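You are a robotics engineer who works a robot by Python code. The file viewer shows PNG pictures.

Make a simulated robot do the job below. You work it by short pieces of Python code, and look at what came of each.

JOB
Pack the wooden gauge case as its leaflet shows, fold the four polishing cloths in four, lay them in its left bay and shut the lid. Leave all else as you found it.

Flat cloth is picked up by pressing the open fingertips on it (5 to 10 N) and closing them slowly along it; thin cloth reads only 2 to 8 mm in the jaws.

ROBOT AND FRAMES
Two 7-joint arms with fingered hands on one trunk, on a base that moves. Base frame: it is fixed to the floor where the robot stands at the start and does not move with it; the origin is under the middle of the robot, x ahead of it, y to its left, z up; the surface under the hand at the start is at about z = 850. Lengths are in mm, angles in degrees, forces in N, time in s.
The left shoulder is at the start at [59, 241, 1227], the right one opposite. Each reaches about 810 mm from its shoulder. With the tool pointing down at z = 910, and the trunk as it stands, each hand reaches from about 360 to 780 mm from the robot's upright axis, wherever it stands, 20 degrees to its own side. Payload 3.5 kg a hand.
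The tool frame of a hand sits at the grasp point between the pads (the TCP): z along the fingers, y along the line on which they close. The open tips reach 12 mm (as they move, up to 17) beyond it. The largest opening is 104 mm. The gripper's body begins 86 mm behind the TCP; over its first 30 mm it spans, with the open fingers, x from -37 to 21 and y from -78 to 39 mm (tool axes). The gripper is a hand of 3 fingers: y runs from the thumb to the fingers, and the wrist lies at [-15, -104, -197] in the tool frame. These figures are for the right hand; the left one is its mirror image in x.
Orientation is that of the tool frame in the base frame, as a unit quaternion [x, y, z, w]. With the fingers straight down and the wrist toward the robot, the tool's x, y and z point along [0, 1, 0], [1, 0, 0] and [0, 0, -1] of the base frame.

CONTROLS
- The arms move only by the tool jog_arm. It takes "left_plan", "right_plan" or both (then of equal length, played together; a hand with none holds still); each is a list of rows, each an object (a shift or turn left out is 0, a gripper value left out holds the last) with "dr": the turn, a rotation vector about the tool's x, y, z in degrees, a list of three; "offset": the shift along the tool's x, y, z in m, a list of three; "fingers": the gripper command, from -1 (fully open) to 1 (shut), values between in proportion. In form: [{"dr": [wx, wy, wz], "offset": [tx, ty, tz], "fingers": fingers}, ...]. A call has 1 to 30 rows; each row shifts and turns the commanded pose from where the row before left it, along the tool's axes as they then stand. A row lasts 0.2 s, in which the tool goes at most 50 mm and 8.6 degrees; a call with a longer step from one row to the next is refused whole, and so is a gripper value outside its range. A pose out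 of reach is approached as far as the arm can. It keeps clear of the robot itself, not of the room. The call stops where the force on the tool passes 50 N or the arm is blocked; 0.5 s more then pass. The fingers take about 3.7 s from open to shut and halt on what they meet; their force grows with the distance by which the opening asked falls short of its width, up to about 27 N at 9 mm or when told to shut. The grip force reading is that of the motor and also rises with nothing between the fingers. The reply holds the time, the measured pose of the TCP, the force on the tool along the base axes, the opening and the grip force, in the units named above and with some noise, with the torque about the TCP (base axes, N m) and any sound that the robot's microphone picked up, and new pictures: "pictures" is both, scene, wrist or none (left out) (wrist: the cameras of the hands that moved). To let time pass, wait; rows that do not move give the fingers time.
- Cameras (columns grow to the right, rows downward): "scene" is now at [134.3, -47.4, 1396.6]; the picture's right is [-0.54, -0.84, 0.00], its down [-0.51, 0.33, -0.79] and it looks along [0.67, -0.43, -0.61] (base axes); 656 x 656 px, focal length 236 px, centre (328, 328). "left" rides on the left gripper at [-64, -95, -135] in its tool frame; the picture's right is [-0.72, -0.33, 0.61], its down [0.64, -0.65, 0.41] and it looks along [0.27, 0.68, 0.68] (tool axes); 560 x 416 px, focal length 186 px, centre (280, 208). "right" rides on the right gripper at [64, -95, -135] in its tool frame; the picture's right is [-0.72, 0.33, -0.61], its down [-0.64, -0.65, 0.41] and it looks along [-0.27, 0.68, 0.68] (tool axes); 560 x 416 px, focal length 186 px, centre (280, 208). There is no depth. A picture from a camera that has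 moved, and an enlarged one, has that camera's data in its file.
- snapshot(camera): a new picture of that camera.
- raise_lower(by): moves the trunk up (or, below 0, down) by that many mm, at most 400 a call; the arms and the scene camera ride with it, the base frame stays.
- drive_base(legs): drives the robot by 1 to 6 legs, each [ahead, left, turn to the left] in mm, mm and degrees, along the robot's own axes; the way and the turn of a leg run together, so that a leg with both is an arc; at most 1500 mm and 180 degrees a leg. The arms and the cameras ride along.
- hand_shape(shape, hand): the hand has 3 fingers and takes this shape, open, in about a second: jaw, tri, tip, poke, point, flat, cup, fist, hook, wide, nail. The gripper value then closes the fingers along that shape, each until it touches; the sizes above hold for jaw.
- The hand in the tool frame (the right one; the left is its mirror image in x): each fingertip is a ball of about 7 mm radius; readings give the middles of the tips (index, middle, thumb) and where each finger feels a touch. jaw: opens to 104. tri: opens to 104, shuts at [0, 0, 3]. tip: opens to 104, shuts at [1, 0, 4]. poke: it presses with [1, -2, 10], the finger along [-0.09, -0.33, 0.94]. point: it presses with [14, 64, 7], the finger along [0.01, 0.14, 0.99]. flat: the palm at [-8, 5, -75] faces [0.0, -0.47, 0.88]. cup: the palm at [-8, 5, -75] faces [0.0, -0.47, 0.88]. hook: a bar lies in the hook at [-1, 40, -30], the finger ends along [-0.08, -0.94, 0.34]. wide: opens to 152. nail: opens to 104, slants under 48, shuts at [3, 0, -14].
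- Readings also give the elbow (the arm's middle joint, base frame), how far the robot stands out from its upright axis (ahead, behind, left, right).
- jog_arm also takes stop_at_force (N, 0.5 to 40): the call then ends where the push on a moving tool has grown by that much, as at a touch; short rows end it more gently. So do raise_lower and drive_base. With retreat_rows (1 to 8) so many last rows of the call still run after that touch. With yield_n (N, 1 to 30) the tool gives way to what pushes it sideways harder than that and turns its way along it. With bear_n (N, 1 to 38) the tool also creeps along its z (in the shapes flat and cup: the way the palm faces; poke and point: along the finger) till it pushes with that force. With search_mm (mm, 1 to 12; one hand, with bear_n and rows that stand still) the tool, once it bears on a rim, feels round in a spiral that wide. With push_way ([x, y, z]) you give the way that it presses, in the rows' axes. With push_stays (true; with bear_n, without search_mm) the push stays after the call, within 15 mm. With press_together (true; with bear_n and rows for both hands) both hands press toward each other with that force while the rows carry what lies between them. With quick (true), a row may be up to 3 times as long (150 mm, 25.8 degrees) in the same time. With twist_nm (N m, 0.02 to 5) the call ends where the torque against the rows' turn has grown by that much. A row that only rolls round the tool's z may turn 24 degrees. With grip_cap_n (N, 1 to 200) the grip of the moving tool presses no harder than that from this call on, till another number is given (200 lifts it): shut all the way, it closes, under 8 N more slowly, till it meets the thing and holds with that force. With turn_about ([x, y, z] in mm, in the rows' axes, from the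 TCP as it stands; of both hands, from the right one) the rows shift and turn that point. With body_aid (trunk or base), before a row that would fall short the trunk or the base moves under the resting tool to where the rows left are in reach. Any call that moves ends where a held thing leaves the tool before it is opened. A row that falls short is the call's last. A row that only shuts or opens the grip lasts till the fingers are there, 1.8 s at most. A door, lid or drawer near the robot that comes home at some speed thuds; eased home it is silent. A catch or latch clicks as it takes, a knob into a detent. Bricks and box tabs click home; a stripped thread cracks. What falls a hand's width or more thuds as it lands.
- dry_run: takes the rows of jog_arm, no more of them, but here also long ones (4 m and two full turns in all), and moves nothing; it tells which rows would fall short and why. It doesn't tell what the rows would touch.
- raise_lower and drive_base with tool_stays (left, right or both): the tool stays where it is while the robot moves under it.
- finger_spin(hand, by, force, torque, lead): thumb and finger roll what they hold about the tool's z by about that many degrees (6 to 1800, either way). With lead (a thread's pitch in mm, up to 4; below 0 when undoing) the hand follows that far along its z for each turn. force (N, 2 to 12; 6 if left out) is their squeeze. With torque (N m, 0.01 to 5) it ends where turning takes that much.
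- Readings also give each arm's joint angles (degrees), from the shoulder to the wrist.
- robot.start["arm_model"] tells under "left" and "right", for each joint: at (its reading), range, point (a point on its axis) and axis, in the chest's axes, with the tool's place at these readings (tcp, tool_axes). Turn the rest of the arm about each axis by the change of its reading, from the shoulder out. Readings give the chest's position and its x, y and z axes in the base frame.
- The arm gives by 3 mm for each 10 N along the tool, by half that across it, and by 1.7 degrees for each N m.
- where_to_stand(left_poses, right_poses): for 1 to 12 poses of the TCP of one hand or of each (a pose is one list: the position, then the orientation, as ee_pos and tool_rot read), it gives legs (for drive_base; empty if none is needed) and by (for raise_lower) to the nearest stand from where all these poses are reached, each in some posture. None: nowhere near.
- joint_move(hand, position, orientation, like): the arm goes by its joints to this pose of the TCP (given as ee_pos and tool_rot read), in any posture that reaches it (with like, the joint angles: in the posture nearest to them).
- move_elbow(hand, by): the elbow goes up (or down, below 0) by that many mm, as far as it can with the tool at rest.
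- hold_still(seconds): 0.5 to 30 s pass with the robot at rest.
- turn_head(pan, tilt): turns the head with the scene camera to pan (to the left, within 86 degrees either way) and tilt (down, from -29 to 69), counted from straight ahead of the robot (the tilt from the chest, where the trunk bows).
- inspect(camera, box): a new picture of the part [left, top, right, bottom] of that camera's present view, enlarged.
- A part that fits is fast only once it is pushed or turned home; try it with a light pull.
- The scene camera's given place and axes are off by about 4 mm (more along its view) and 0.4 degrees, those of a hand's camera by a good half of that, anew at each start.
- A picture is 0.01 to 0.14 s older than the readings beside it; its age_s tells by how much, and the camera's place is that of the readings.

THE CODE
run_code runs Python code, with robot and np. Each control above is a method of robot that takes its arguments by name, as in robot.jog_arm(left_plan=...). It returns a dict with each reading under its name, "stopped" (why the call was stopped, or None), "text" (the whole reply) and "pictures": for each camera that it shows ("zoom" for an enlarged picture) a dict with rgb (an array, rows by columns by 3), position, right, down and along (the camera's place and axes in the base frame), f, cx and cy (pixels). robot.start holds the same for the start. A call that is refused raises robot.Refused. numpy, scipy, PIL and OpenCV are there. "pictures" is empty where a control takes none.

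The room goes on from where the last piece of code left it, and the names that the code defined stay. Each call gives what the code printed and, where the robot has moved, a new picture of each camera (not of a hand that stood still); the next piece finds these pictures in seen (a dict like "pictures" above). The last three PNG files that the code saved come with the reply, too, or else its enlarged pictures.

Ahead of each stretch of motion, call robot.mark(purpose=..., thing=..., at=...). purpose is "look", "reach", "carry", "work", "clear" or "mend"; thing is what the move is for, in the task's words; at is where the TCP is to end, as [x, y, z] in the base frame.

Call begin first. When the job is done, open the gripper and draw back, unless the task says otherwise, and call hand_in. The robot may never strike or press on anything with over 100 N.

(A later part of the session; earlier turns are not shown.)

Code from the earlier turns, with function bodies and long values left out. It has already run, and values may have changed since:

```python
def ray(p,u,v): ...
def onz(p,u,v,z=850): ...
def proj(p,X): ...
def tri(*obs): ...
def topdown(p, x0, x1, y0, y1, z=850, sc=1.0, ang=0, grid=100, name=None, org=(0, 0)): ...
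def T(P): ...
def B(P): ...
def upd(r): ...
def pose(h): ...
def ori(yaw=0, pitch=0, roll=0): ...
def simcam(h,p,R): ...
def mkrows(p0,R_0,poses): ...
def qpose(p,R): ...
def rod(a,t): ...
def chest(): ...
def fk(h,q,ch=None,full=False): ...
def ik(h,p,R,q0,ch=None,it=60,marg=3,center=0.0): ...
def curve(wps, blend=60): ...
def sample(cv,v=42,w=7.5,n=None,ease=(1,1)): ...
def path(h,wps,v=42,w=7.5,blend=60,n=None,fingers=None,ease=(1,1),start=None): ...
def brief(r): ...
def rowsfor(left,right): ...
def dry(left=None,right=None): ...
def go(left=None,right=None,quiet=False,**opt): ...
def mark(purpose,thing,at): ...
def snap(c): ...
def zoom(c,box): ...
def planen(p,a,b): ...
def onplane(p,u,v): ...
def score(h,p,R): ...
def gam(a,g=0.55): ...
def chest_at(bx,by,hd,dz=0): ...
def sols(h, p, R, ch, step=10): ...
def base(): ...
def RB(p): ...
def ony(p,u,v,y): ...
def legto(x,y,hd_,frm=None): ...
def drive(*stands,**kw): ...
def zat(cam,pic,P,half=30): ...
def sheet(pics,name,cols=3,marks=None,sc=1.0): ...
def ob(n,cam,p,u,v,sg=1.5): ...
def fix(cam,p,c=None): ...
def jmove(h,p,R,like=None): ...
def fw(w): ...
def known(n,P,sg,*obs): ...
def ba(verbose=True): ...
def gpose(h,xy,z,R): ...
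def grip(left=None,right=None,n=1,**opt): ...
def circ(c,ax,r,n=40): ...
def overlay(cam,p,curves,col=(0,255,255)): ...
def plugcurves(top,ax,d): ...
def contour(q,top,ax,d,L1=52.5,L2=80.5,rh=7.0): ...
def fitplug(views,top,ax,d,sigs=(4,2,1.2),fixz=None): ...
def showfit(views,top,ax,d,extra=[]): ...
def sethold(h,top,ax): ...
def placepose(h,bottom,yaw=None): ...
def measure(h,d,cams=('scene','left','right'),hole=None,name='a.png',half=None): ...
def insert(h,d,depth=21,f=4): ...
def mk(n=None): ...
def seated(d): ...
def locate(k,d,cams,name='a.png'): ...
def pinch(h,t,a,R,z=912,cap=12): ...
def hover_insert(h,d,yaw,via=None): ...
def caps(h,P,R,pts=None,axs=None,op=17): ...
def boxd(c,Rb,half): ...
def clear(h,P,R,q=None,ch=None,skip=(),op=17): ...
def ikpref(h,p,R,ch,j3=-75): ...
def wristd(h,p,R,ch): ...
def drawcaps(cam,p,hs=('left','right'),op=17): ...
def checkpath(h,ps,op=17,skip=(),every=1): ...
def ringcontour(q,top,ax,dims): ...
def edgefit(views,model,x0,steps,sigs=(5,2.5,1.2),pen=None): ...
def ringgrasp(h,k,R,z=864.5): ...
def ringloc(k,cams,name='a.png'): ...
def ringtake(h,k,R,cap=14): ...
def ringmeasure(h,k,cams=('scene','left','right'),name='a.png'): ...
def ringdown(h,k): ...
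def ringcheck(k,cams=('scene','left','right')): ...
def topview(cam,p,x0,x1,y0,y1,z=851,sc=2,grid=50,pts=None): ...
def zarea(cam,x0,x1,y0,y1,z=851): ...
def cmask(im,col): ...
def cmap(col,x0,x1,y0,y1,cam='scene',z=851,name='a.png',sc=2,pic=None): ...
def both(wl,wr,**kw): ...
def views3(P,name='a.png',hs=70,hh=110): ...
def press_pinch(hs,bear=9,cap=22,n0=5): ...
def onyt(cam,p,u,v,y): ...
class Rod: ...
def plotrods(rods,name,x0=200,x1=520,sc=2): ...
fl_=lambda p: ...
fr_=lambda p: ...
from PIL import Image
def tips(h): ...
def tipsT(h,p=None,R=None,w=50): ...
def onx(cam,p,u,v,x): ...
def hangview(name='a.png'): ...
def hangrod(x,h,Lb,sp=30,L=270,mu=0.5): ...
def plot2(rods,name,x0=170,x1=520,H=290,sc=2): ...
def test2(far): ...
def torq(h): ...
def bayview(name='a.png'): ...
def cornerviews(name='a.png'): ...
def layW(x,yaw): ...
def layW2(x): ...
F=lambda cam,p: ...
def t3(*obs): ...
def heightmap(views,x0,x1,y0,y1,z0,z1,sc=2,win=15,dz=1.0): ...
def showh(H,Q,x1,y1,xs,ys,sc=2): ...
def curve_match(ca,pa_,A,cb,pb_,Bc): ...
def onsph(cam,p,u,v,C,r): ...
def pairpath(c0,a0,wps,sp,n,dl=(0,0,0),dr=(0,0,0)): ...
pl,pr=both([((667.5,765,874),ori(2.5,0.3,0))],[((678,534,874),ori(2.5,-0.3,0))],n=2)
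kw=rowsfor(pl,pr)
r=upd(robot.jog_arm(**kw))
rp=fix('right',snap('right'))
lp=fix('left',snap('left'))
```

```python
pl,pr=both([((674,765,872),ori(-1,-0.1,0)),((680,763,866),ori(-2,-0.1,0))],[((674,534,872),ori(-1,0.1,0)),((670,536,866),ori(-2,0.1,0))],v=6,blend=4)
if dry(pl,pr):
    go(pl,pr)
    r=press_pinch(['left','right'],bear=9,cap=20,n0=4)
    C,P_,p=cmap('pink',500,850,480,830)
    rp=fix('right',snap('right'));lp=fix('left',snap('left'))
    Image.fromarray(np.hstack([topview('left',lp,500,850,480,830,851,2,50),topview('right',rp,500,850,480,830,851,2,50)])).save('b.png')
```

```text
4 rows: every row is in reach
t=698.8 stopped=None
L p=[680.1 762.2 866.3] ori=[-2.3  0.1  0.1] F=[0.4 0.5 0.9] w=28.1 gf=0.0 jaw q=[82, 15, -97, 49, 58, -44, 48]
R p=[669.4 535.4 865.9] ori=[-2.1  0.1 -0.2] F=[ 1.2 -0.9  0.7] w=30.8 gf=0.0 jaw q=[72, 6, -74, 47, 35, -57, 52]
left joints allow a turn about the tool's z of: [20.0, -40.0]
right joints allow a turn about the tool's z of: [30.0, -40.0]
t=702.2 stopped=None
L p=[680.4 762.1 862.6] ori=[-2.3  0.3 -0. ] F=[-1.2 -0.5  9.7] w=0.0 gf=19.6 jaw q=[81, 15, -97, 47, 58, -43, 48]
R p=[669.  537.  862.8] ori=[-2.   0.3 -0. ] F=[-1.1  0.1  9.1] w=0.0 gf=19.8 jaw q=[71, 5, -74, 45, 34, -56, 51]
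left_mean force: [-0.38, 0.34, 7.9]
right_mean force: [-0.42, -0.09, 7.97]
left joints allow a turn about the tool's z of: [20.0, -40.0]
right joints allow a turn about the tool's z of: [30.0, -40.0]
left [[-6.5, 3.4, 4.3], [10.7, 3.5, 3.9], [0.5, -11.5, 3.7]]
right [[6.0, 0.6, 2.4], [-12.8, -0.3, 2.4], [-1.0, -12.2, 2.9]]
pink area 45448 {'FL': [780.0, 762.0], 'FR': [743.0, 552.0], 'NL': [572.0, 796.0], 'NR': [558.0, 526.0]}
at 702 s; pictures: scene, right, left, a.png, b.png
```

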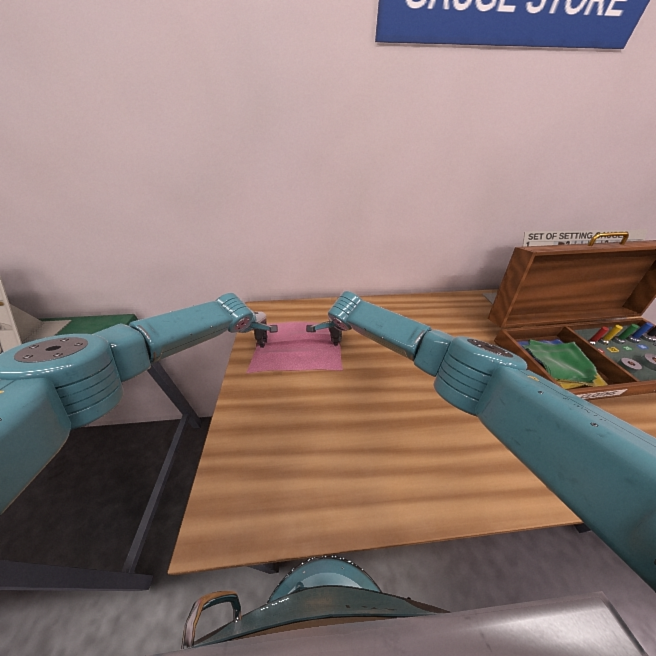

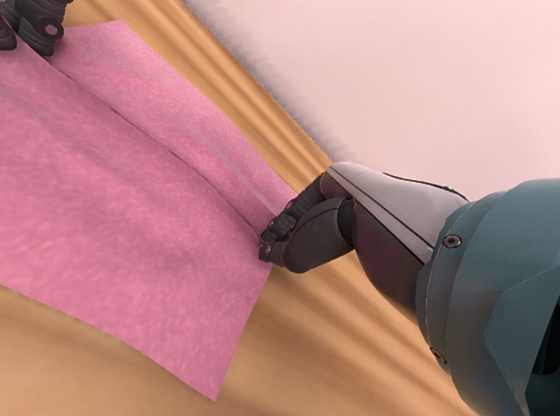

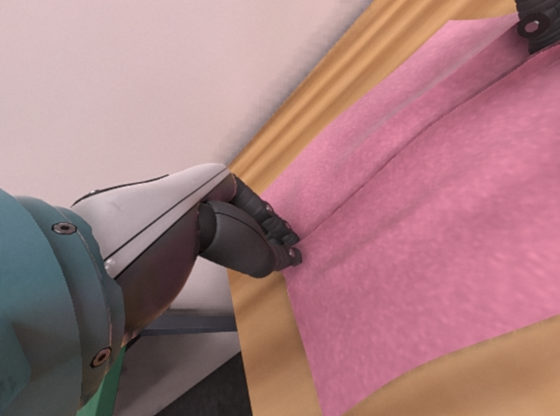

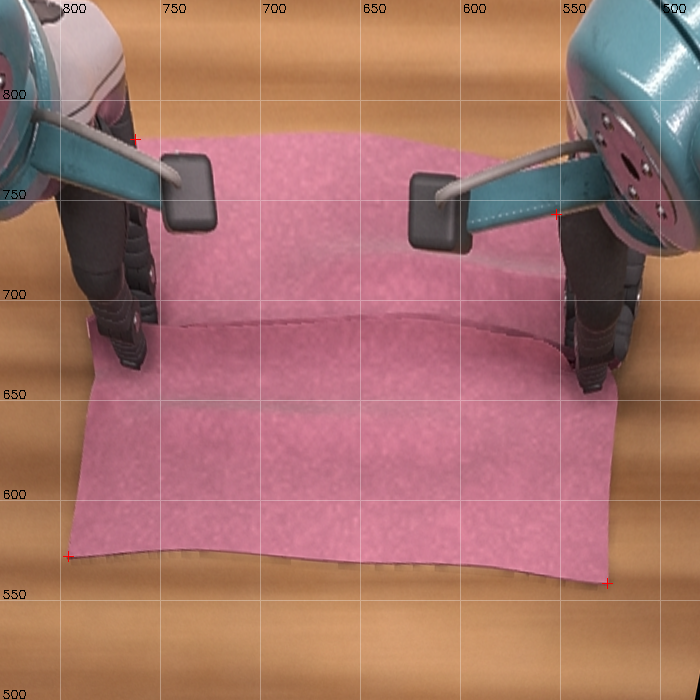

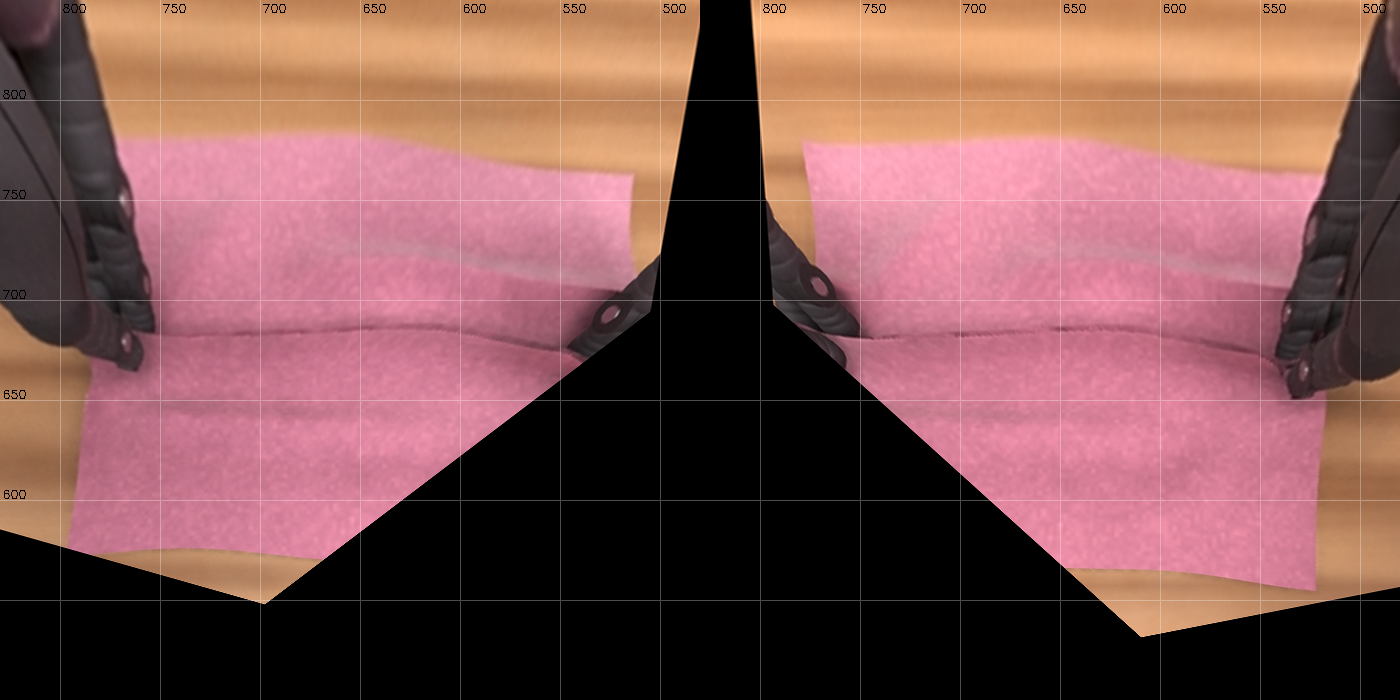

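```python
mark('work','pink polishing cloth',(600,536,1005))
pl,pr=both([((675,762.5,930),ori(-2,0,0)),((640,763,1003),ori(0,0,0)),((590,763,1008),ori(0,0,0))],[((666,536,930),ori(-2,0,0)),((638,536,1003),ori(0,0,0)),((590,536,1008),ori(0,0,0))],v=24,blend=50)
if dry(pl,pr): go(pl,pr)
upd(robot.hold_still(seconds=1))
a,b_,d=hangview()
```

```text
10 rows: every row is in reach
t=705.1 stopped=None
L p=[ 590.2  763.5 1003. ] ori=[ 0.  -0.2  0.1] F=[ 0.5 -0.2 -0.1] w=0.0 gf=20.2 jaw q=[96, 34, -94, 94, 55, -69, 67]
R p=[ 590.6  534.6 1002.9] ori=[-0.2 -0.3 -0.1] F=[ 1.3 -0.   0. ] w=0.0 gf=19.6 jaw q=[78, 21, -69, 89, 40, -85, 60]
left joints allow a turn about the tool's z of: [100.0, -100.0]
right joints allow a turn about the tool's z of: [80.0, -100.0]
at 706 s; pictures: scene, right, left, a.png
```

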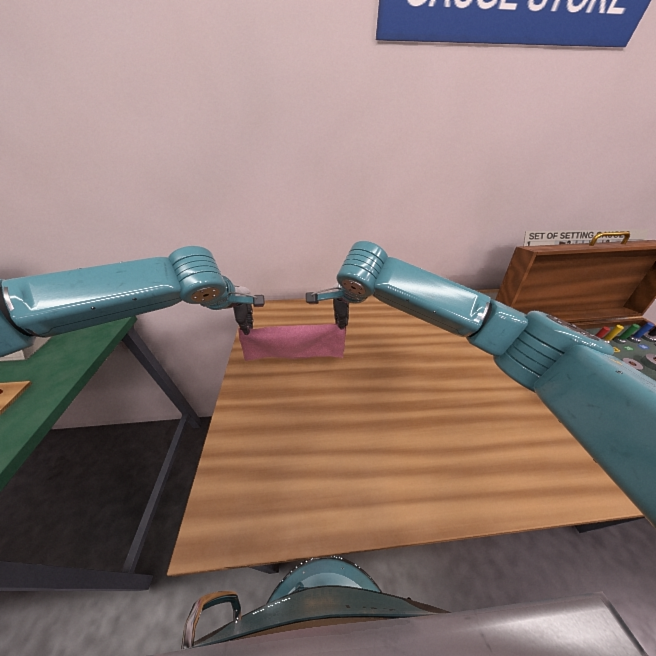

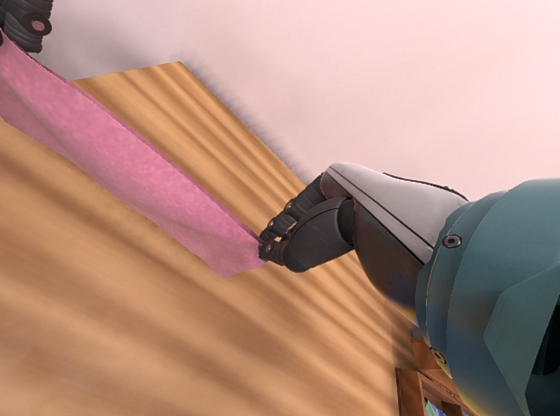

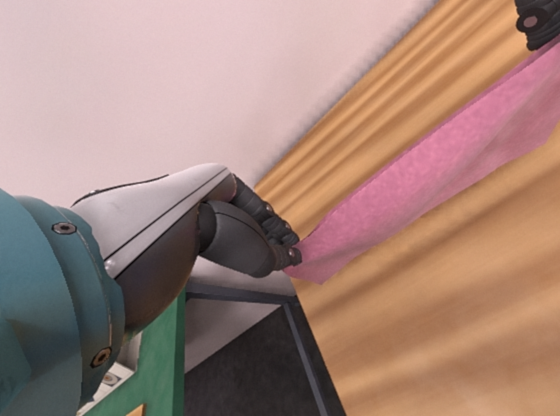

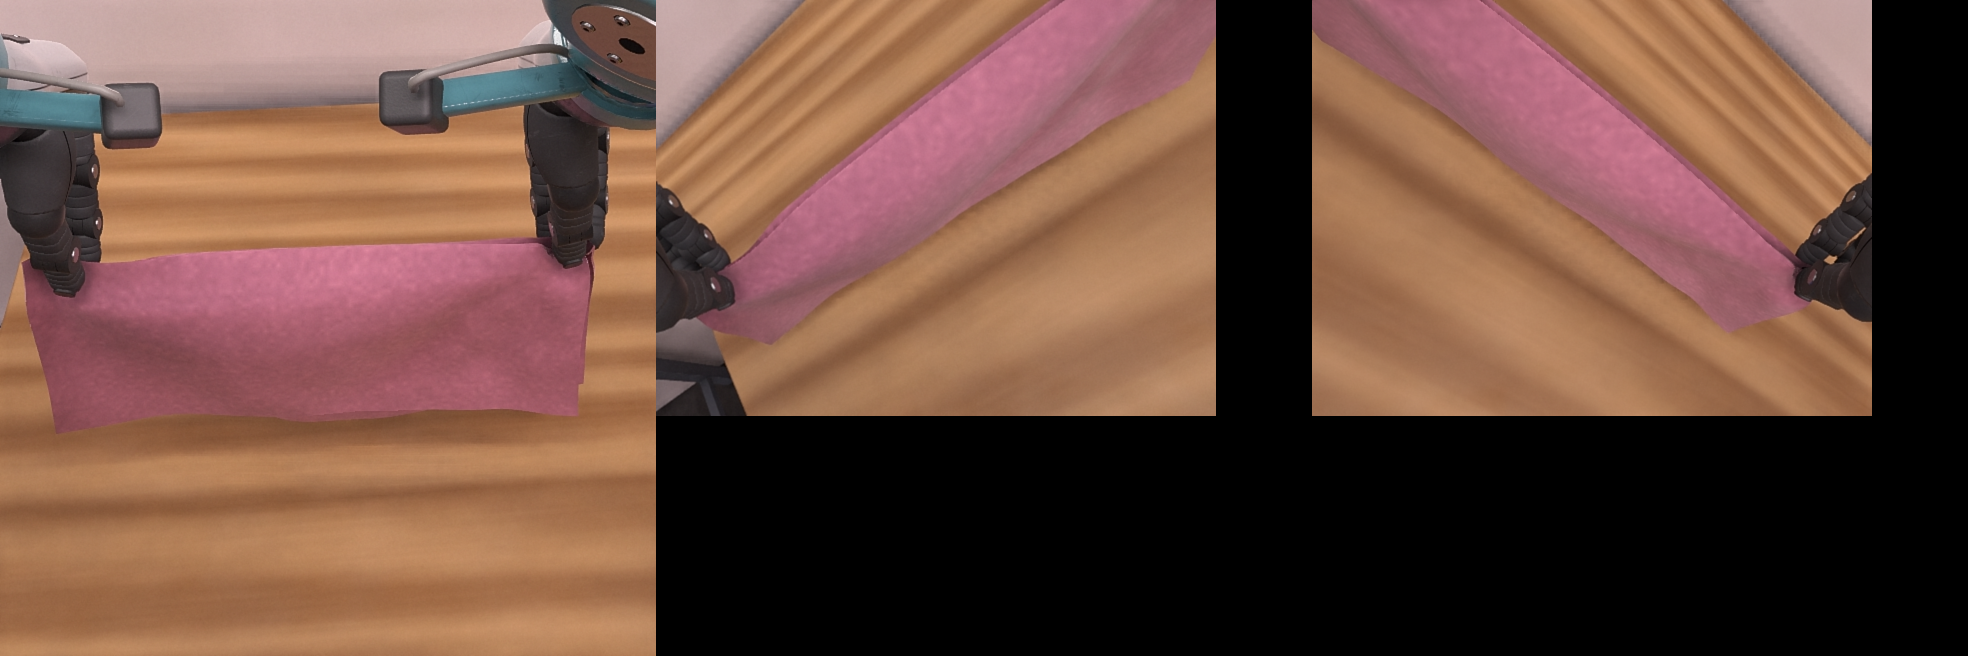

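```python
print('NL',t3(('scene',a,57,433),('left',b_,116,344)))
print('NR',t3(('scene',a,578,416),('right',d,420,332)))
print('FR',[np.round(onx('scene',a,584,384,x)).tolist() for x in(590,600)])
print('top',[np.round(onx('scene',a,u,v,590)).tolist() for u,v in[(25,262),(160,257),(320,246),(480,241)]])
s=fix('scene',snap('scene'))
sheet([zat('scene',s,(590,780,985),12),zat('scene',s,(590,520,985),12),zoom('left',[260,215,330,267]),zoom('right',[225,215,295,267])],'a.png',4)
```

```text
NL (array([584.5, 794. , 887.7]), [0.1, 0.1])
NR (array([578.6, 522.7, 883.1]), [1.6, 1.6])
FR [[590.0, 520.0, 894.0], [600.0, 518.0, 883.0]]
top [[590.0, 784.0, 1000.0], [590.0, 723.0, 999.0], [590.0, 649.0, 1001.0], [590.0, 575.0, 998.0]]
at 706 s; pictures: none, as the robot has not moved
```

```python
mark('work','pink polishing cloth',(455,535,873))
W=[(665,992,0),(655,973,0),(595,955,2),(540,936,8),(503,906,18),(475,883,26),(455,873,30)]
pl,pr=both([((x,763.5,z),ori(0,p_,0)) for x,z,p_ in W],[((x,535,z),ori(0,p_,0)) for x,z,p_ in W],v=26,w=6,blend=25)
checkpath('left',pl,op=10,skip=[('index','table'),('thumb','table')]);checkpath('right',pr,op=10,skip=[('index','table'),('thumb','table')])
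if dry(pl,pr): go(pl,pr)
C,P_,p=cmap('pink',400,640,480,830)
sheet([snap('left'),snap('right')],'b.png',2)
```

```text
((16.3, 'thumb2/table'), np.float64(0.0)) max ik err 0.2 [  67.   42. -112.  123.  -20.  -86.  109.]
((16.3, 'thumb2/table'), np.float64(0.0)) max ik err 0.3 [ 50.  31. -93. 118. -24. -88.  93.]
14 rows: every row is in reach
t=710.0 stopped=None
L p=[455.1 762.3 872.9] ori=[ 0.2 30.  -0.4] F=[-1.7  0.9  1.7] w=0.0 gf=20.1 jaw q=[67, 41, -112, 123, -20, -86, 109]
R p=[456.2 534.2 872.3] ori=[ 0.3 30.3 -0.3] F=[ 0.7 -0.1  0.8] w=0.0 gf=20.0 jaw q=[50, 31, -93, 118, -25, -88, 93]
left joints allow a turn about the tool's z of: [100.0, -100.0]
right joints allow a turn about the tool's z of: [80.0, -110.0]
pink area 27613 {'FL': [555.0, 793.0], 'FR': [566.0, 517.0], 'NL': [464.0, 761.0], 'NR': [455.0, 543.0]}
at 710 s; pictures: scene, right, left, a.png, b.png
```

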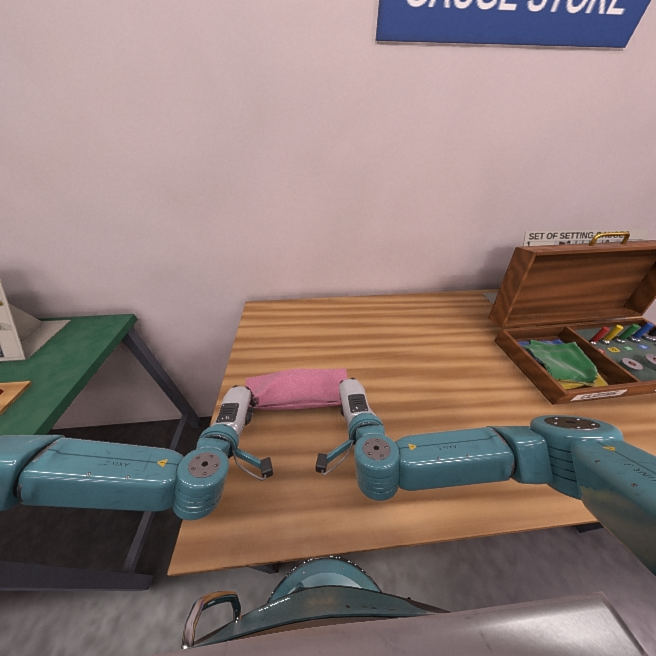

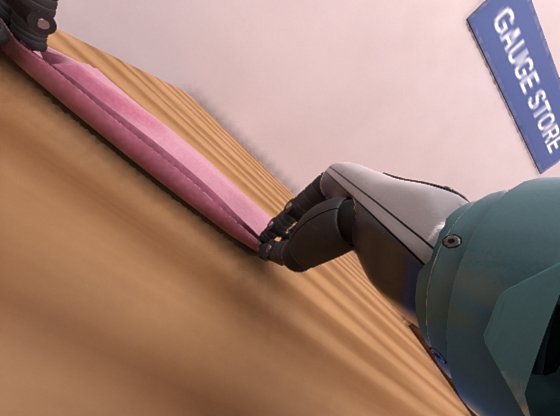

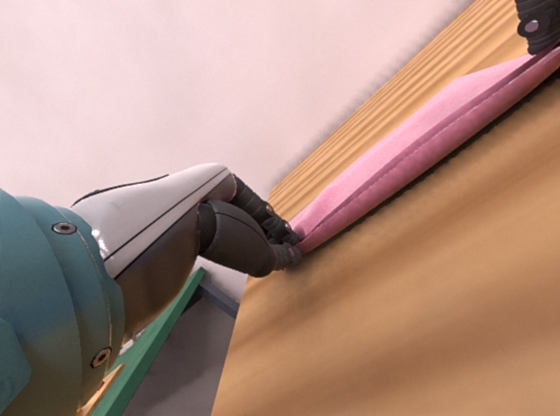

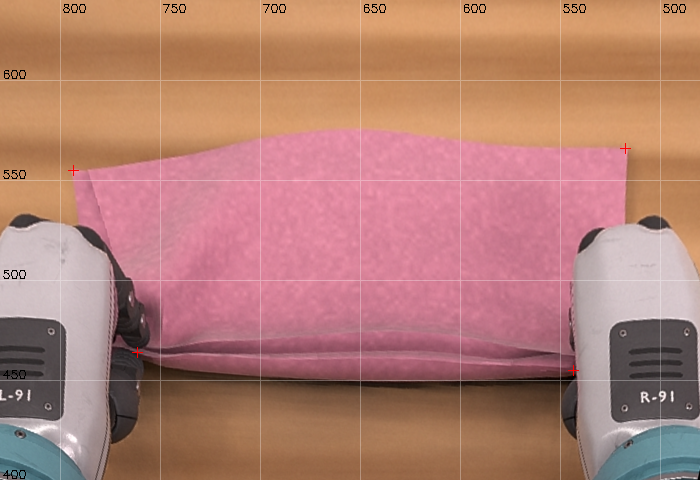

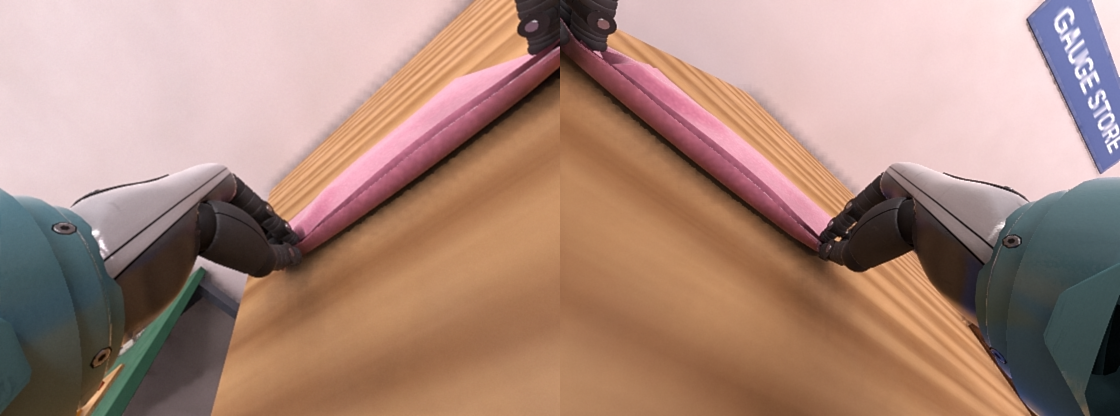

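```python
mark('reach','pink polishing cloth',(548,655,925))
grip(fw(20),fw(20))
pl,pr=both([((445,765,915),ori(0,22,0)),((450,730,950),ori(-45,5)),((462,655,930),ori(-90))],[((447,533,915),ori(0,22,0)),((505,570,950),ori(45,5)),((548,653,930),ori(90))],v=34,w=8,blend=40)
pl[4][2]=fw(44);pr[4][2]=fw(44)
if dry(pl,pr): go(pl,pr)
C,P_,p=cmap('pink',400,640,480,830)
sheet([snap('left'),snap('right')],'b.png',2)
```

```text
t=711.2 stopped=None
L p=[455.4 762.5 872.3] ori=[ 0.2 30.  -0.4] F=[-1.6  1.2  0.5] w=20.5 gf=0.1 jaw q=[67, 41, -112, 123, -20, -86, 109]
R p=[456.7 533.9 871.8] ori=[ 0.3 30.3 -0.3] F=[ 1.3 -0.5 -0.2] w=20.5 gf=0.1 jaw q=[50, 31, -93, 118, -25, -88, 93]
left_mean force: [-1.01, 1.53, 0.88]
right_mean force: [0.86, -0.82, 0.34]
left joints allow a turn about the tool's z of: [100.0, -100.0]
right joints allow a turn about the tool's z of: [80.0, -110.0]
15 rows: every row is in reach
t=714.7 stopped=None
L p=[461.9 654.8 930.1] ori=[-90.1  -0.1  -0. ] F=[0.  0.8 0.7] w=42.2 gf=0.1 jaw q=[96, 29, -110, 92, 115, -40, -43]
R p=[548.3 653.7 930.8] ori=[89.9  0.1  0.2] F=[ 0.6 -0.9  0.2] w=42.9 gf=0.1 jaw q=[81, 6, -81, 52, 103, -61, -53]
left joints allow a turn about the tool's z of: [80.0, -10.0]
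right joints allow a turn about the tool's z of: [80.0, -20.0]
pink area 30817 {'FL': [562.0, 787.0], 'FR': [566.0, 517.0], 'NL': [434.0, 786.0], 'NR': [457.0, 518.0]}
at 715 s; pictures: scene, right, left, a.png, b.png
```

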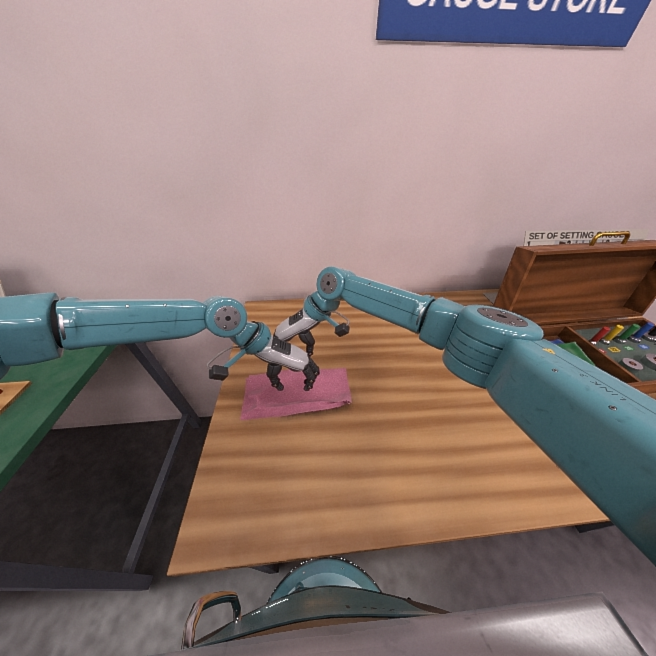

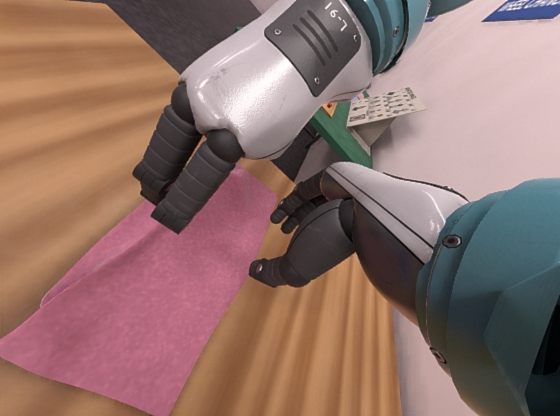

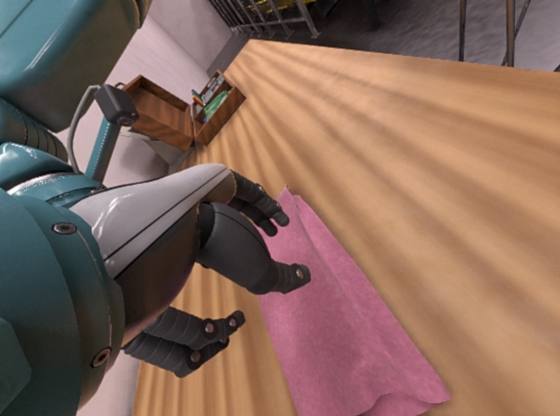

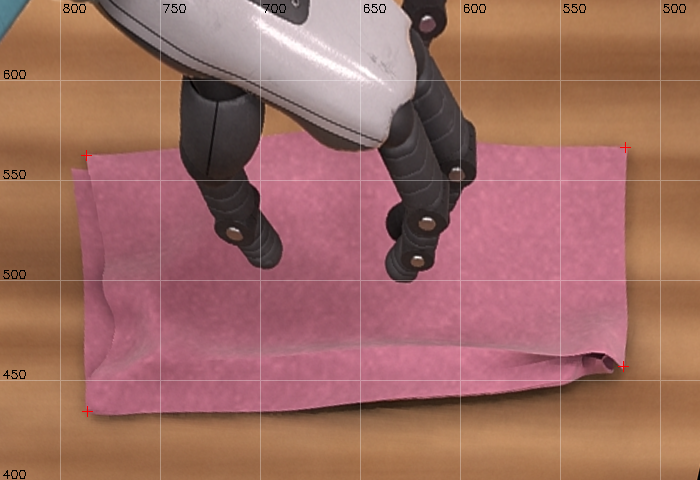

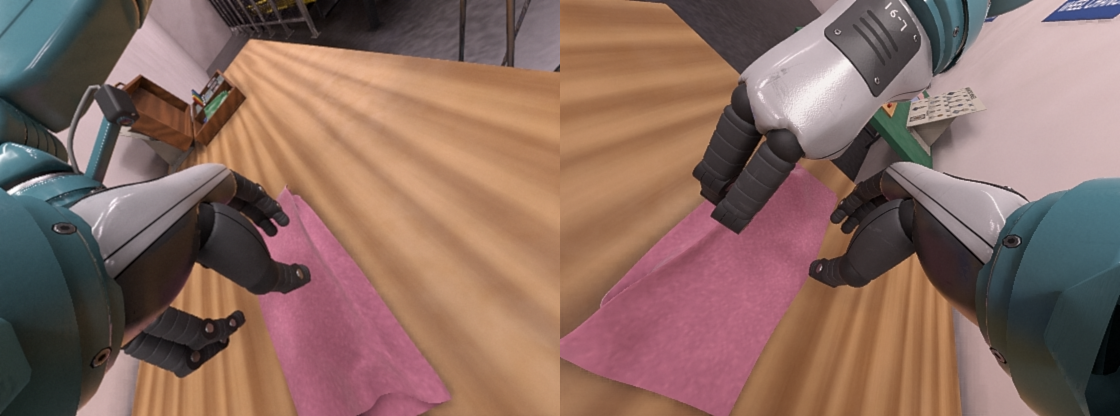

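```python
mark('work','pink polishing cloth',(548,653.5,865))
pl,pr=both([((456,652.5,895),ori(-89)),((455,652.3,867),ori(-89))],[((547,653.5,895),ori(91)),((547,653.6,866.5),ori(91))],v=16,blend=15)
if dry(pl,pr): go(pl,pr,quiet=True)
r=press_pinch(['left','right'],bear=9,cap=20,n0=4)
C,P_,p=cmap('pink',400,640,480,830)
sheet([snap('left'),snap('right')],'b.png',2)
```

```text
6 rows: every row is in reach
t=720.5 stopped=None
L p=[456.8 650.9 862.4] ori=[-88.9   0.2   0.4] F=[ 1.3  1.5 10.5] w=0.0 gf=20.3 jaw q=[89, 27, -112, 88, 111, -33, -45]
R p=[547.7 654.  864.3] ori=[90.8  0.1 -0.5] F=[-0.1 -0.5  8.1] w=0.0 gf=19.9 jaw q=[74, 2, -80, 42, 101, -59, -63]
left_mean force: [0.86, 0.79, 7.83]
right_mean force: [-0.47, -1.19, 8.51]
left joints allow a turn about the tool's z of: [80.0, -10.0]
right joints allow a turn about the tool's z of: [80.0, -10.0]
left [[-5.1, 1.5, 3.3], [9.2, 1.6, 3.5], [1.4, -13.0, 2.9]]
right [[2.5, 5.1, 4.2], [-8.5, 0.9, 4.2], [-0.5, -11.9, 4.1]]
pink area 16251 {'FL': [549.0, 769.0], 'FR': [563.0, 537.0], 'NL': [446.0, 771.0], 'NR': [450.0, 546.0]}
at 720 s; pictures: scene, right, left, a.png, b.png
```

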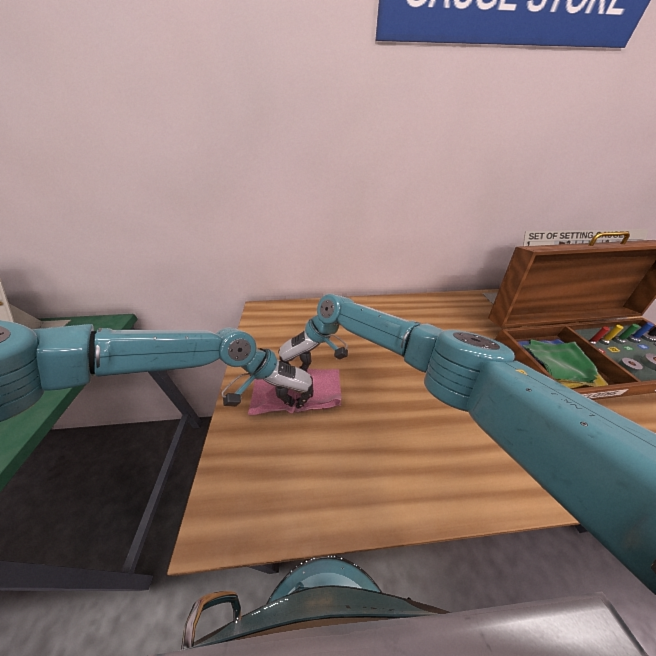

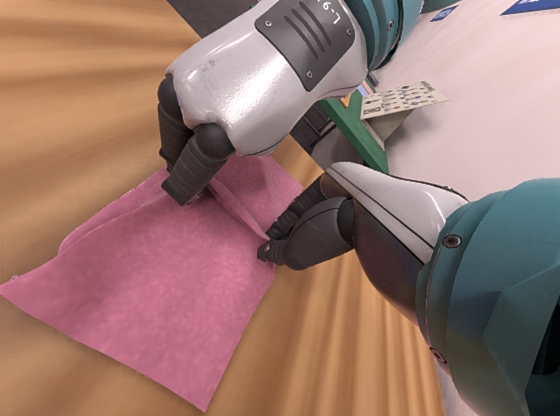

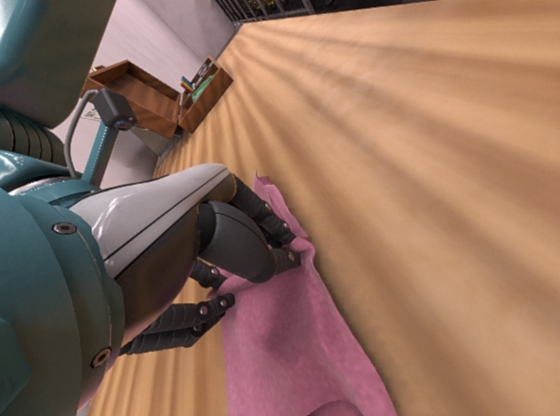

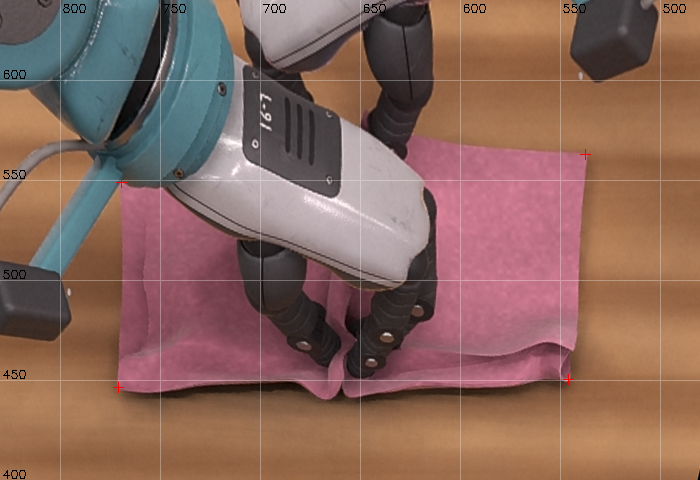

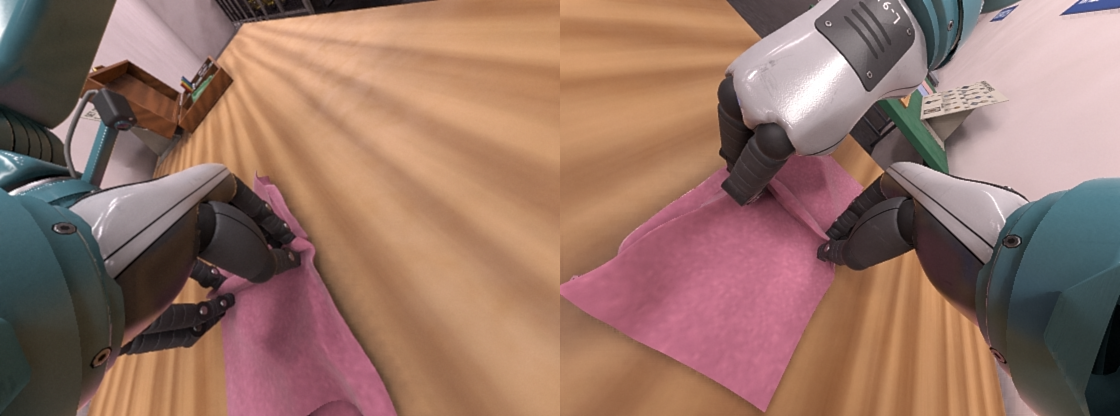

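```python
print(pose('left'), pose('right'), base())
```

```text
(array([456.8, 650.9, 862.4]), array([[ 1.,  0.,  0.],
       [ 0., -1., -0.],
       [ 0.,  0., -1.]])) (array([547.7, 654. , 864.3]), array([[-1., -0.,  0.],
       [-0.,  1.,  0.],
       [-0.,  0., -1.]])) (np.float64(-4.014430840721081), np.float64(616.1743700812499), 0.0)
at 720 s; pictures: none, as the robot has not moved
```

```python
pl,Rl=pose('left');pr,Rr=pose('right')
mark('carry','pink polishing cloth',(500,652,1040))
L,Rr_=both([((457,651,900),ori(-89)),((458,651,1040),ori(-89))],[((547,654,900),ori(91)),((547,654,1040),ori(91))],v=25)
if dry(L,Rr_):
    go(L,Rr_)
    hangview()
```

```text
9 rows: every row is in reach
t=722.7 stopped=None
L p=[ 457.3  652.1 1034.9] ori=[-89.1  -0.1  -0.4] F=[1.3 0.4 0. ] w=0.0 gf=19.6 jaw q=[107, 31, -104, 97, 119, -48, -35]
R p=[ 546.9  653.3 1035.9] ori=[91.4 -0.1  0.3] F=[-0.1 -0.1 -0.2] w=0.0 gf=19.9 jaw q=[90, 8, -76, 56, 104, -71, -46]
left joints allow a turn about the tool's z of: [80.0, -30.0]
right joints allow a turn about the tool's z of: [80.0, -20.0]
at 723 s; pictures: scene, right, left, a.png
```

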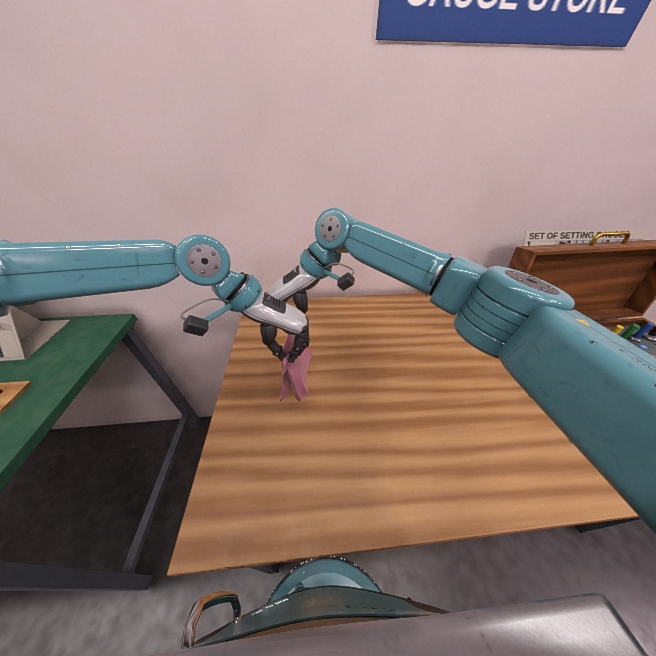

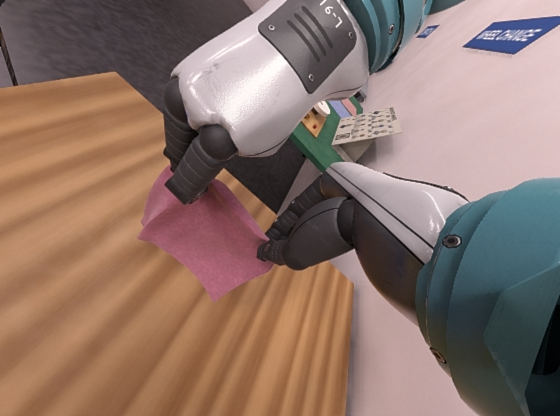

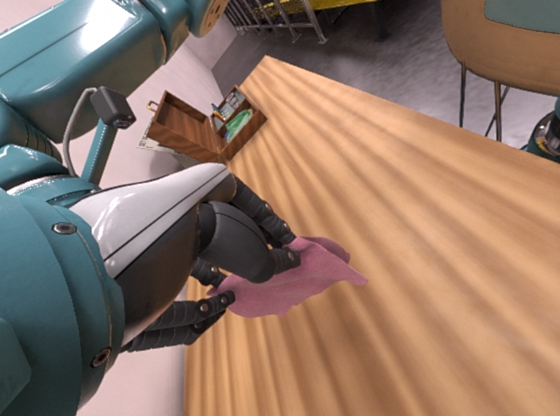

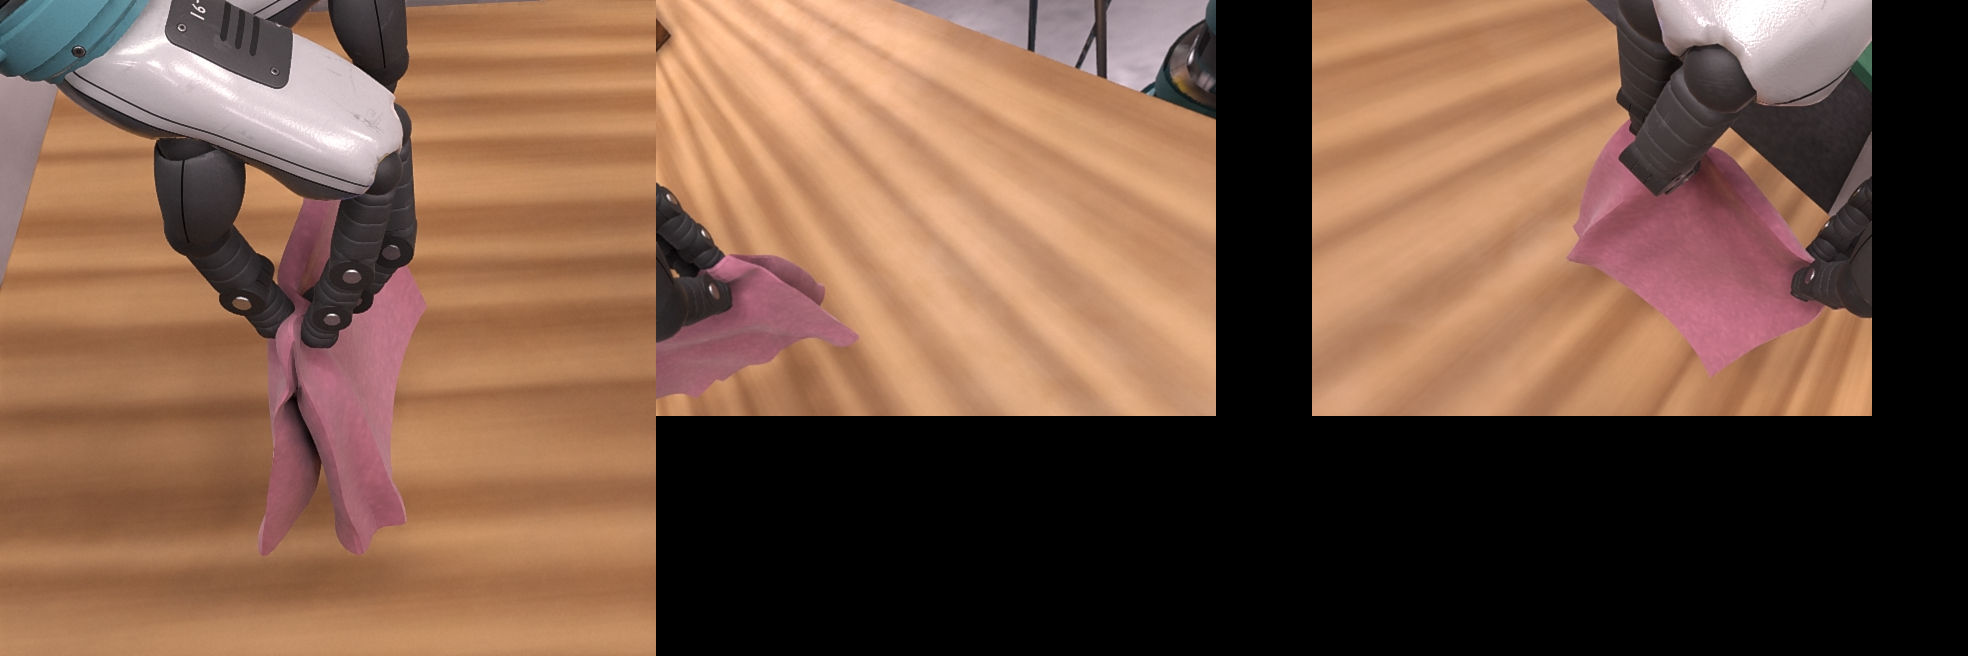

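```python
a=zoom('scene',[265,325,335,410]);b=zoom('left',[200,210,380,340]);d=zoom('right',[120,150,300,310])
sheet([a,b,d],'a.png',3)
```

```text
at 724 s; pictures: a.png
```

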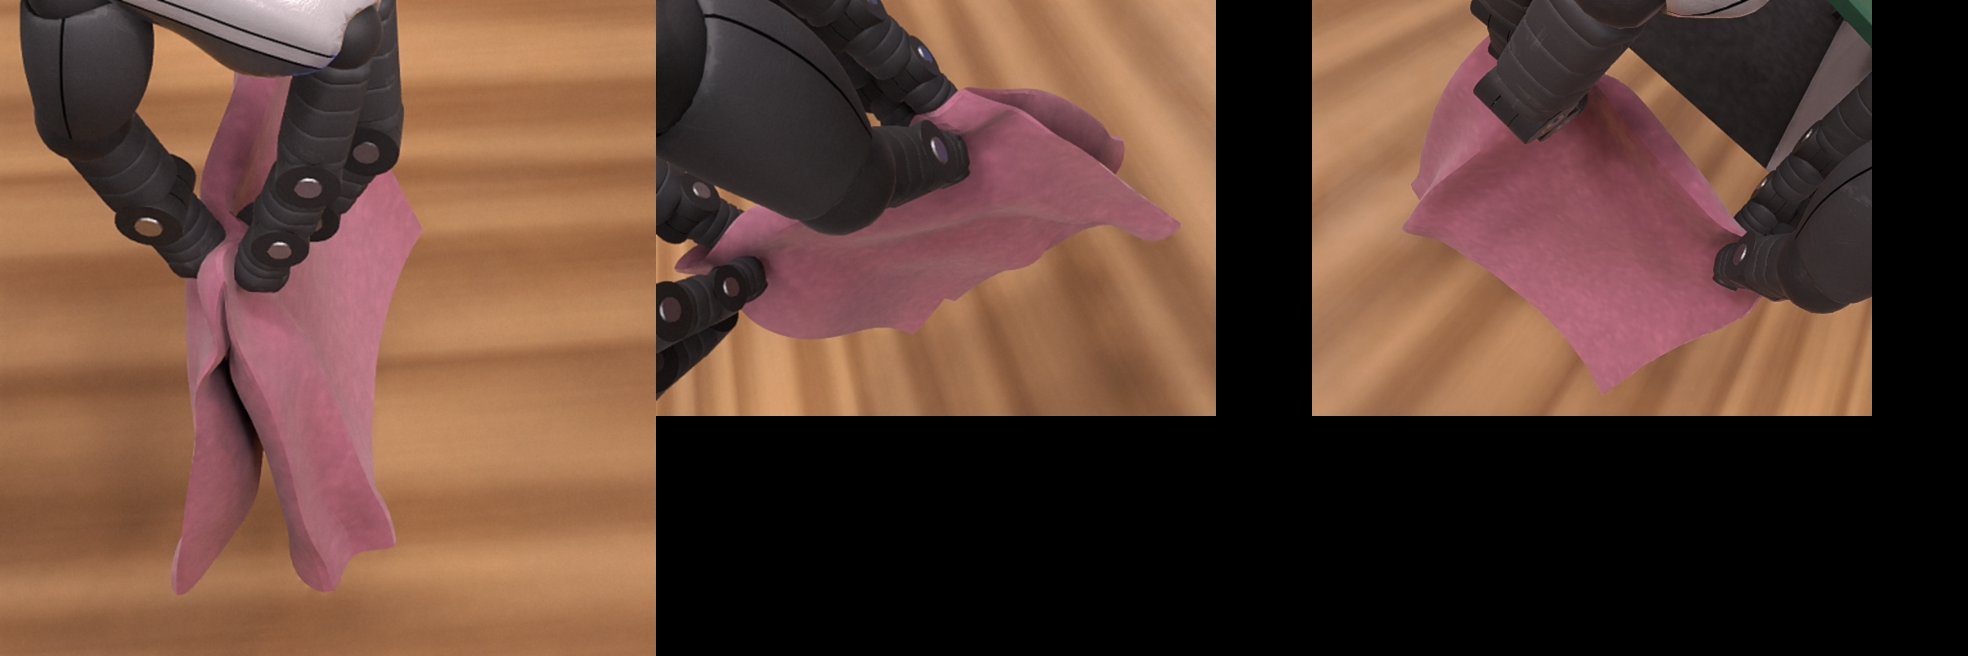

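```python
mark('carry','pink polishing cloth',(500,100,1035))
r=drive((-6,66,0))
print(pose('left')[0],pose('right')[0])
s=fix('scene',snap('scene'))
sheet([zat('scene',s,(520,20,930),90),snap('left'),snap('right')],'a.png',3)
```

```text
t=727.4 stopped=None
L p=[ 452.5   91.1 1034.6] ori=[-90.1  -0.2  -0.4] F=[1.3 0.3 0. ] w=0.0 gf=19.9 jaw q=[107, 31, -104, 97, 119, -48, -35]
R p=[ 542.1   90.7 1035.7] ori=[90.4 -0.1  0.3] F=[ 0.5 -0.  -0.4] w=0.0 gf=20.1 jaw q=[90, 7, -76, 56, 104, -71, -47]
base [-9.1 62.4 -1. ]
[ 452.5   91.1 1034.6] [ 542.1   90.7 1035.7]
at 728 s; pictures: scene, right, left, a.png
```

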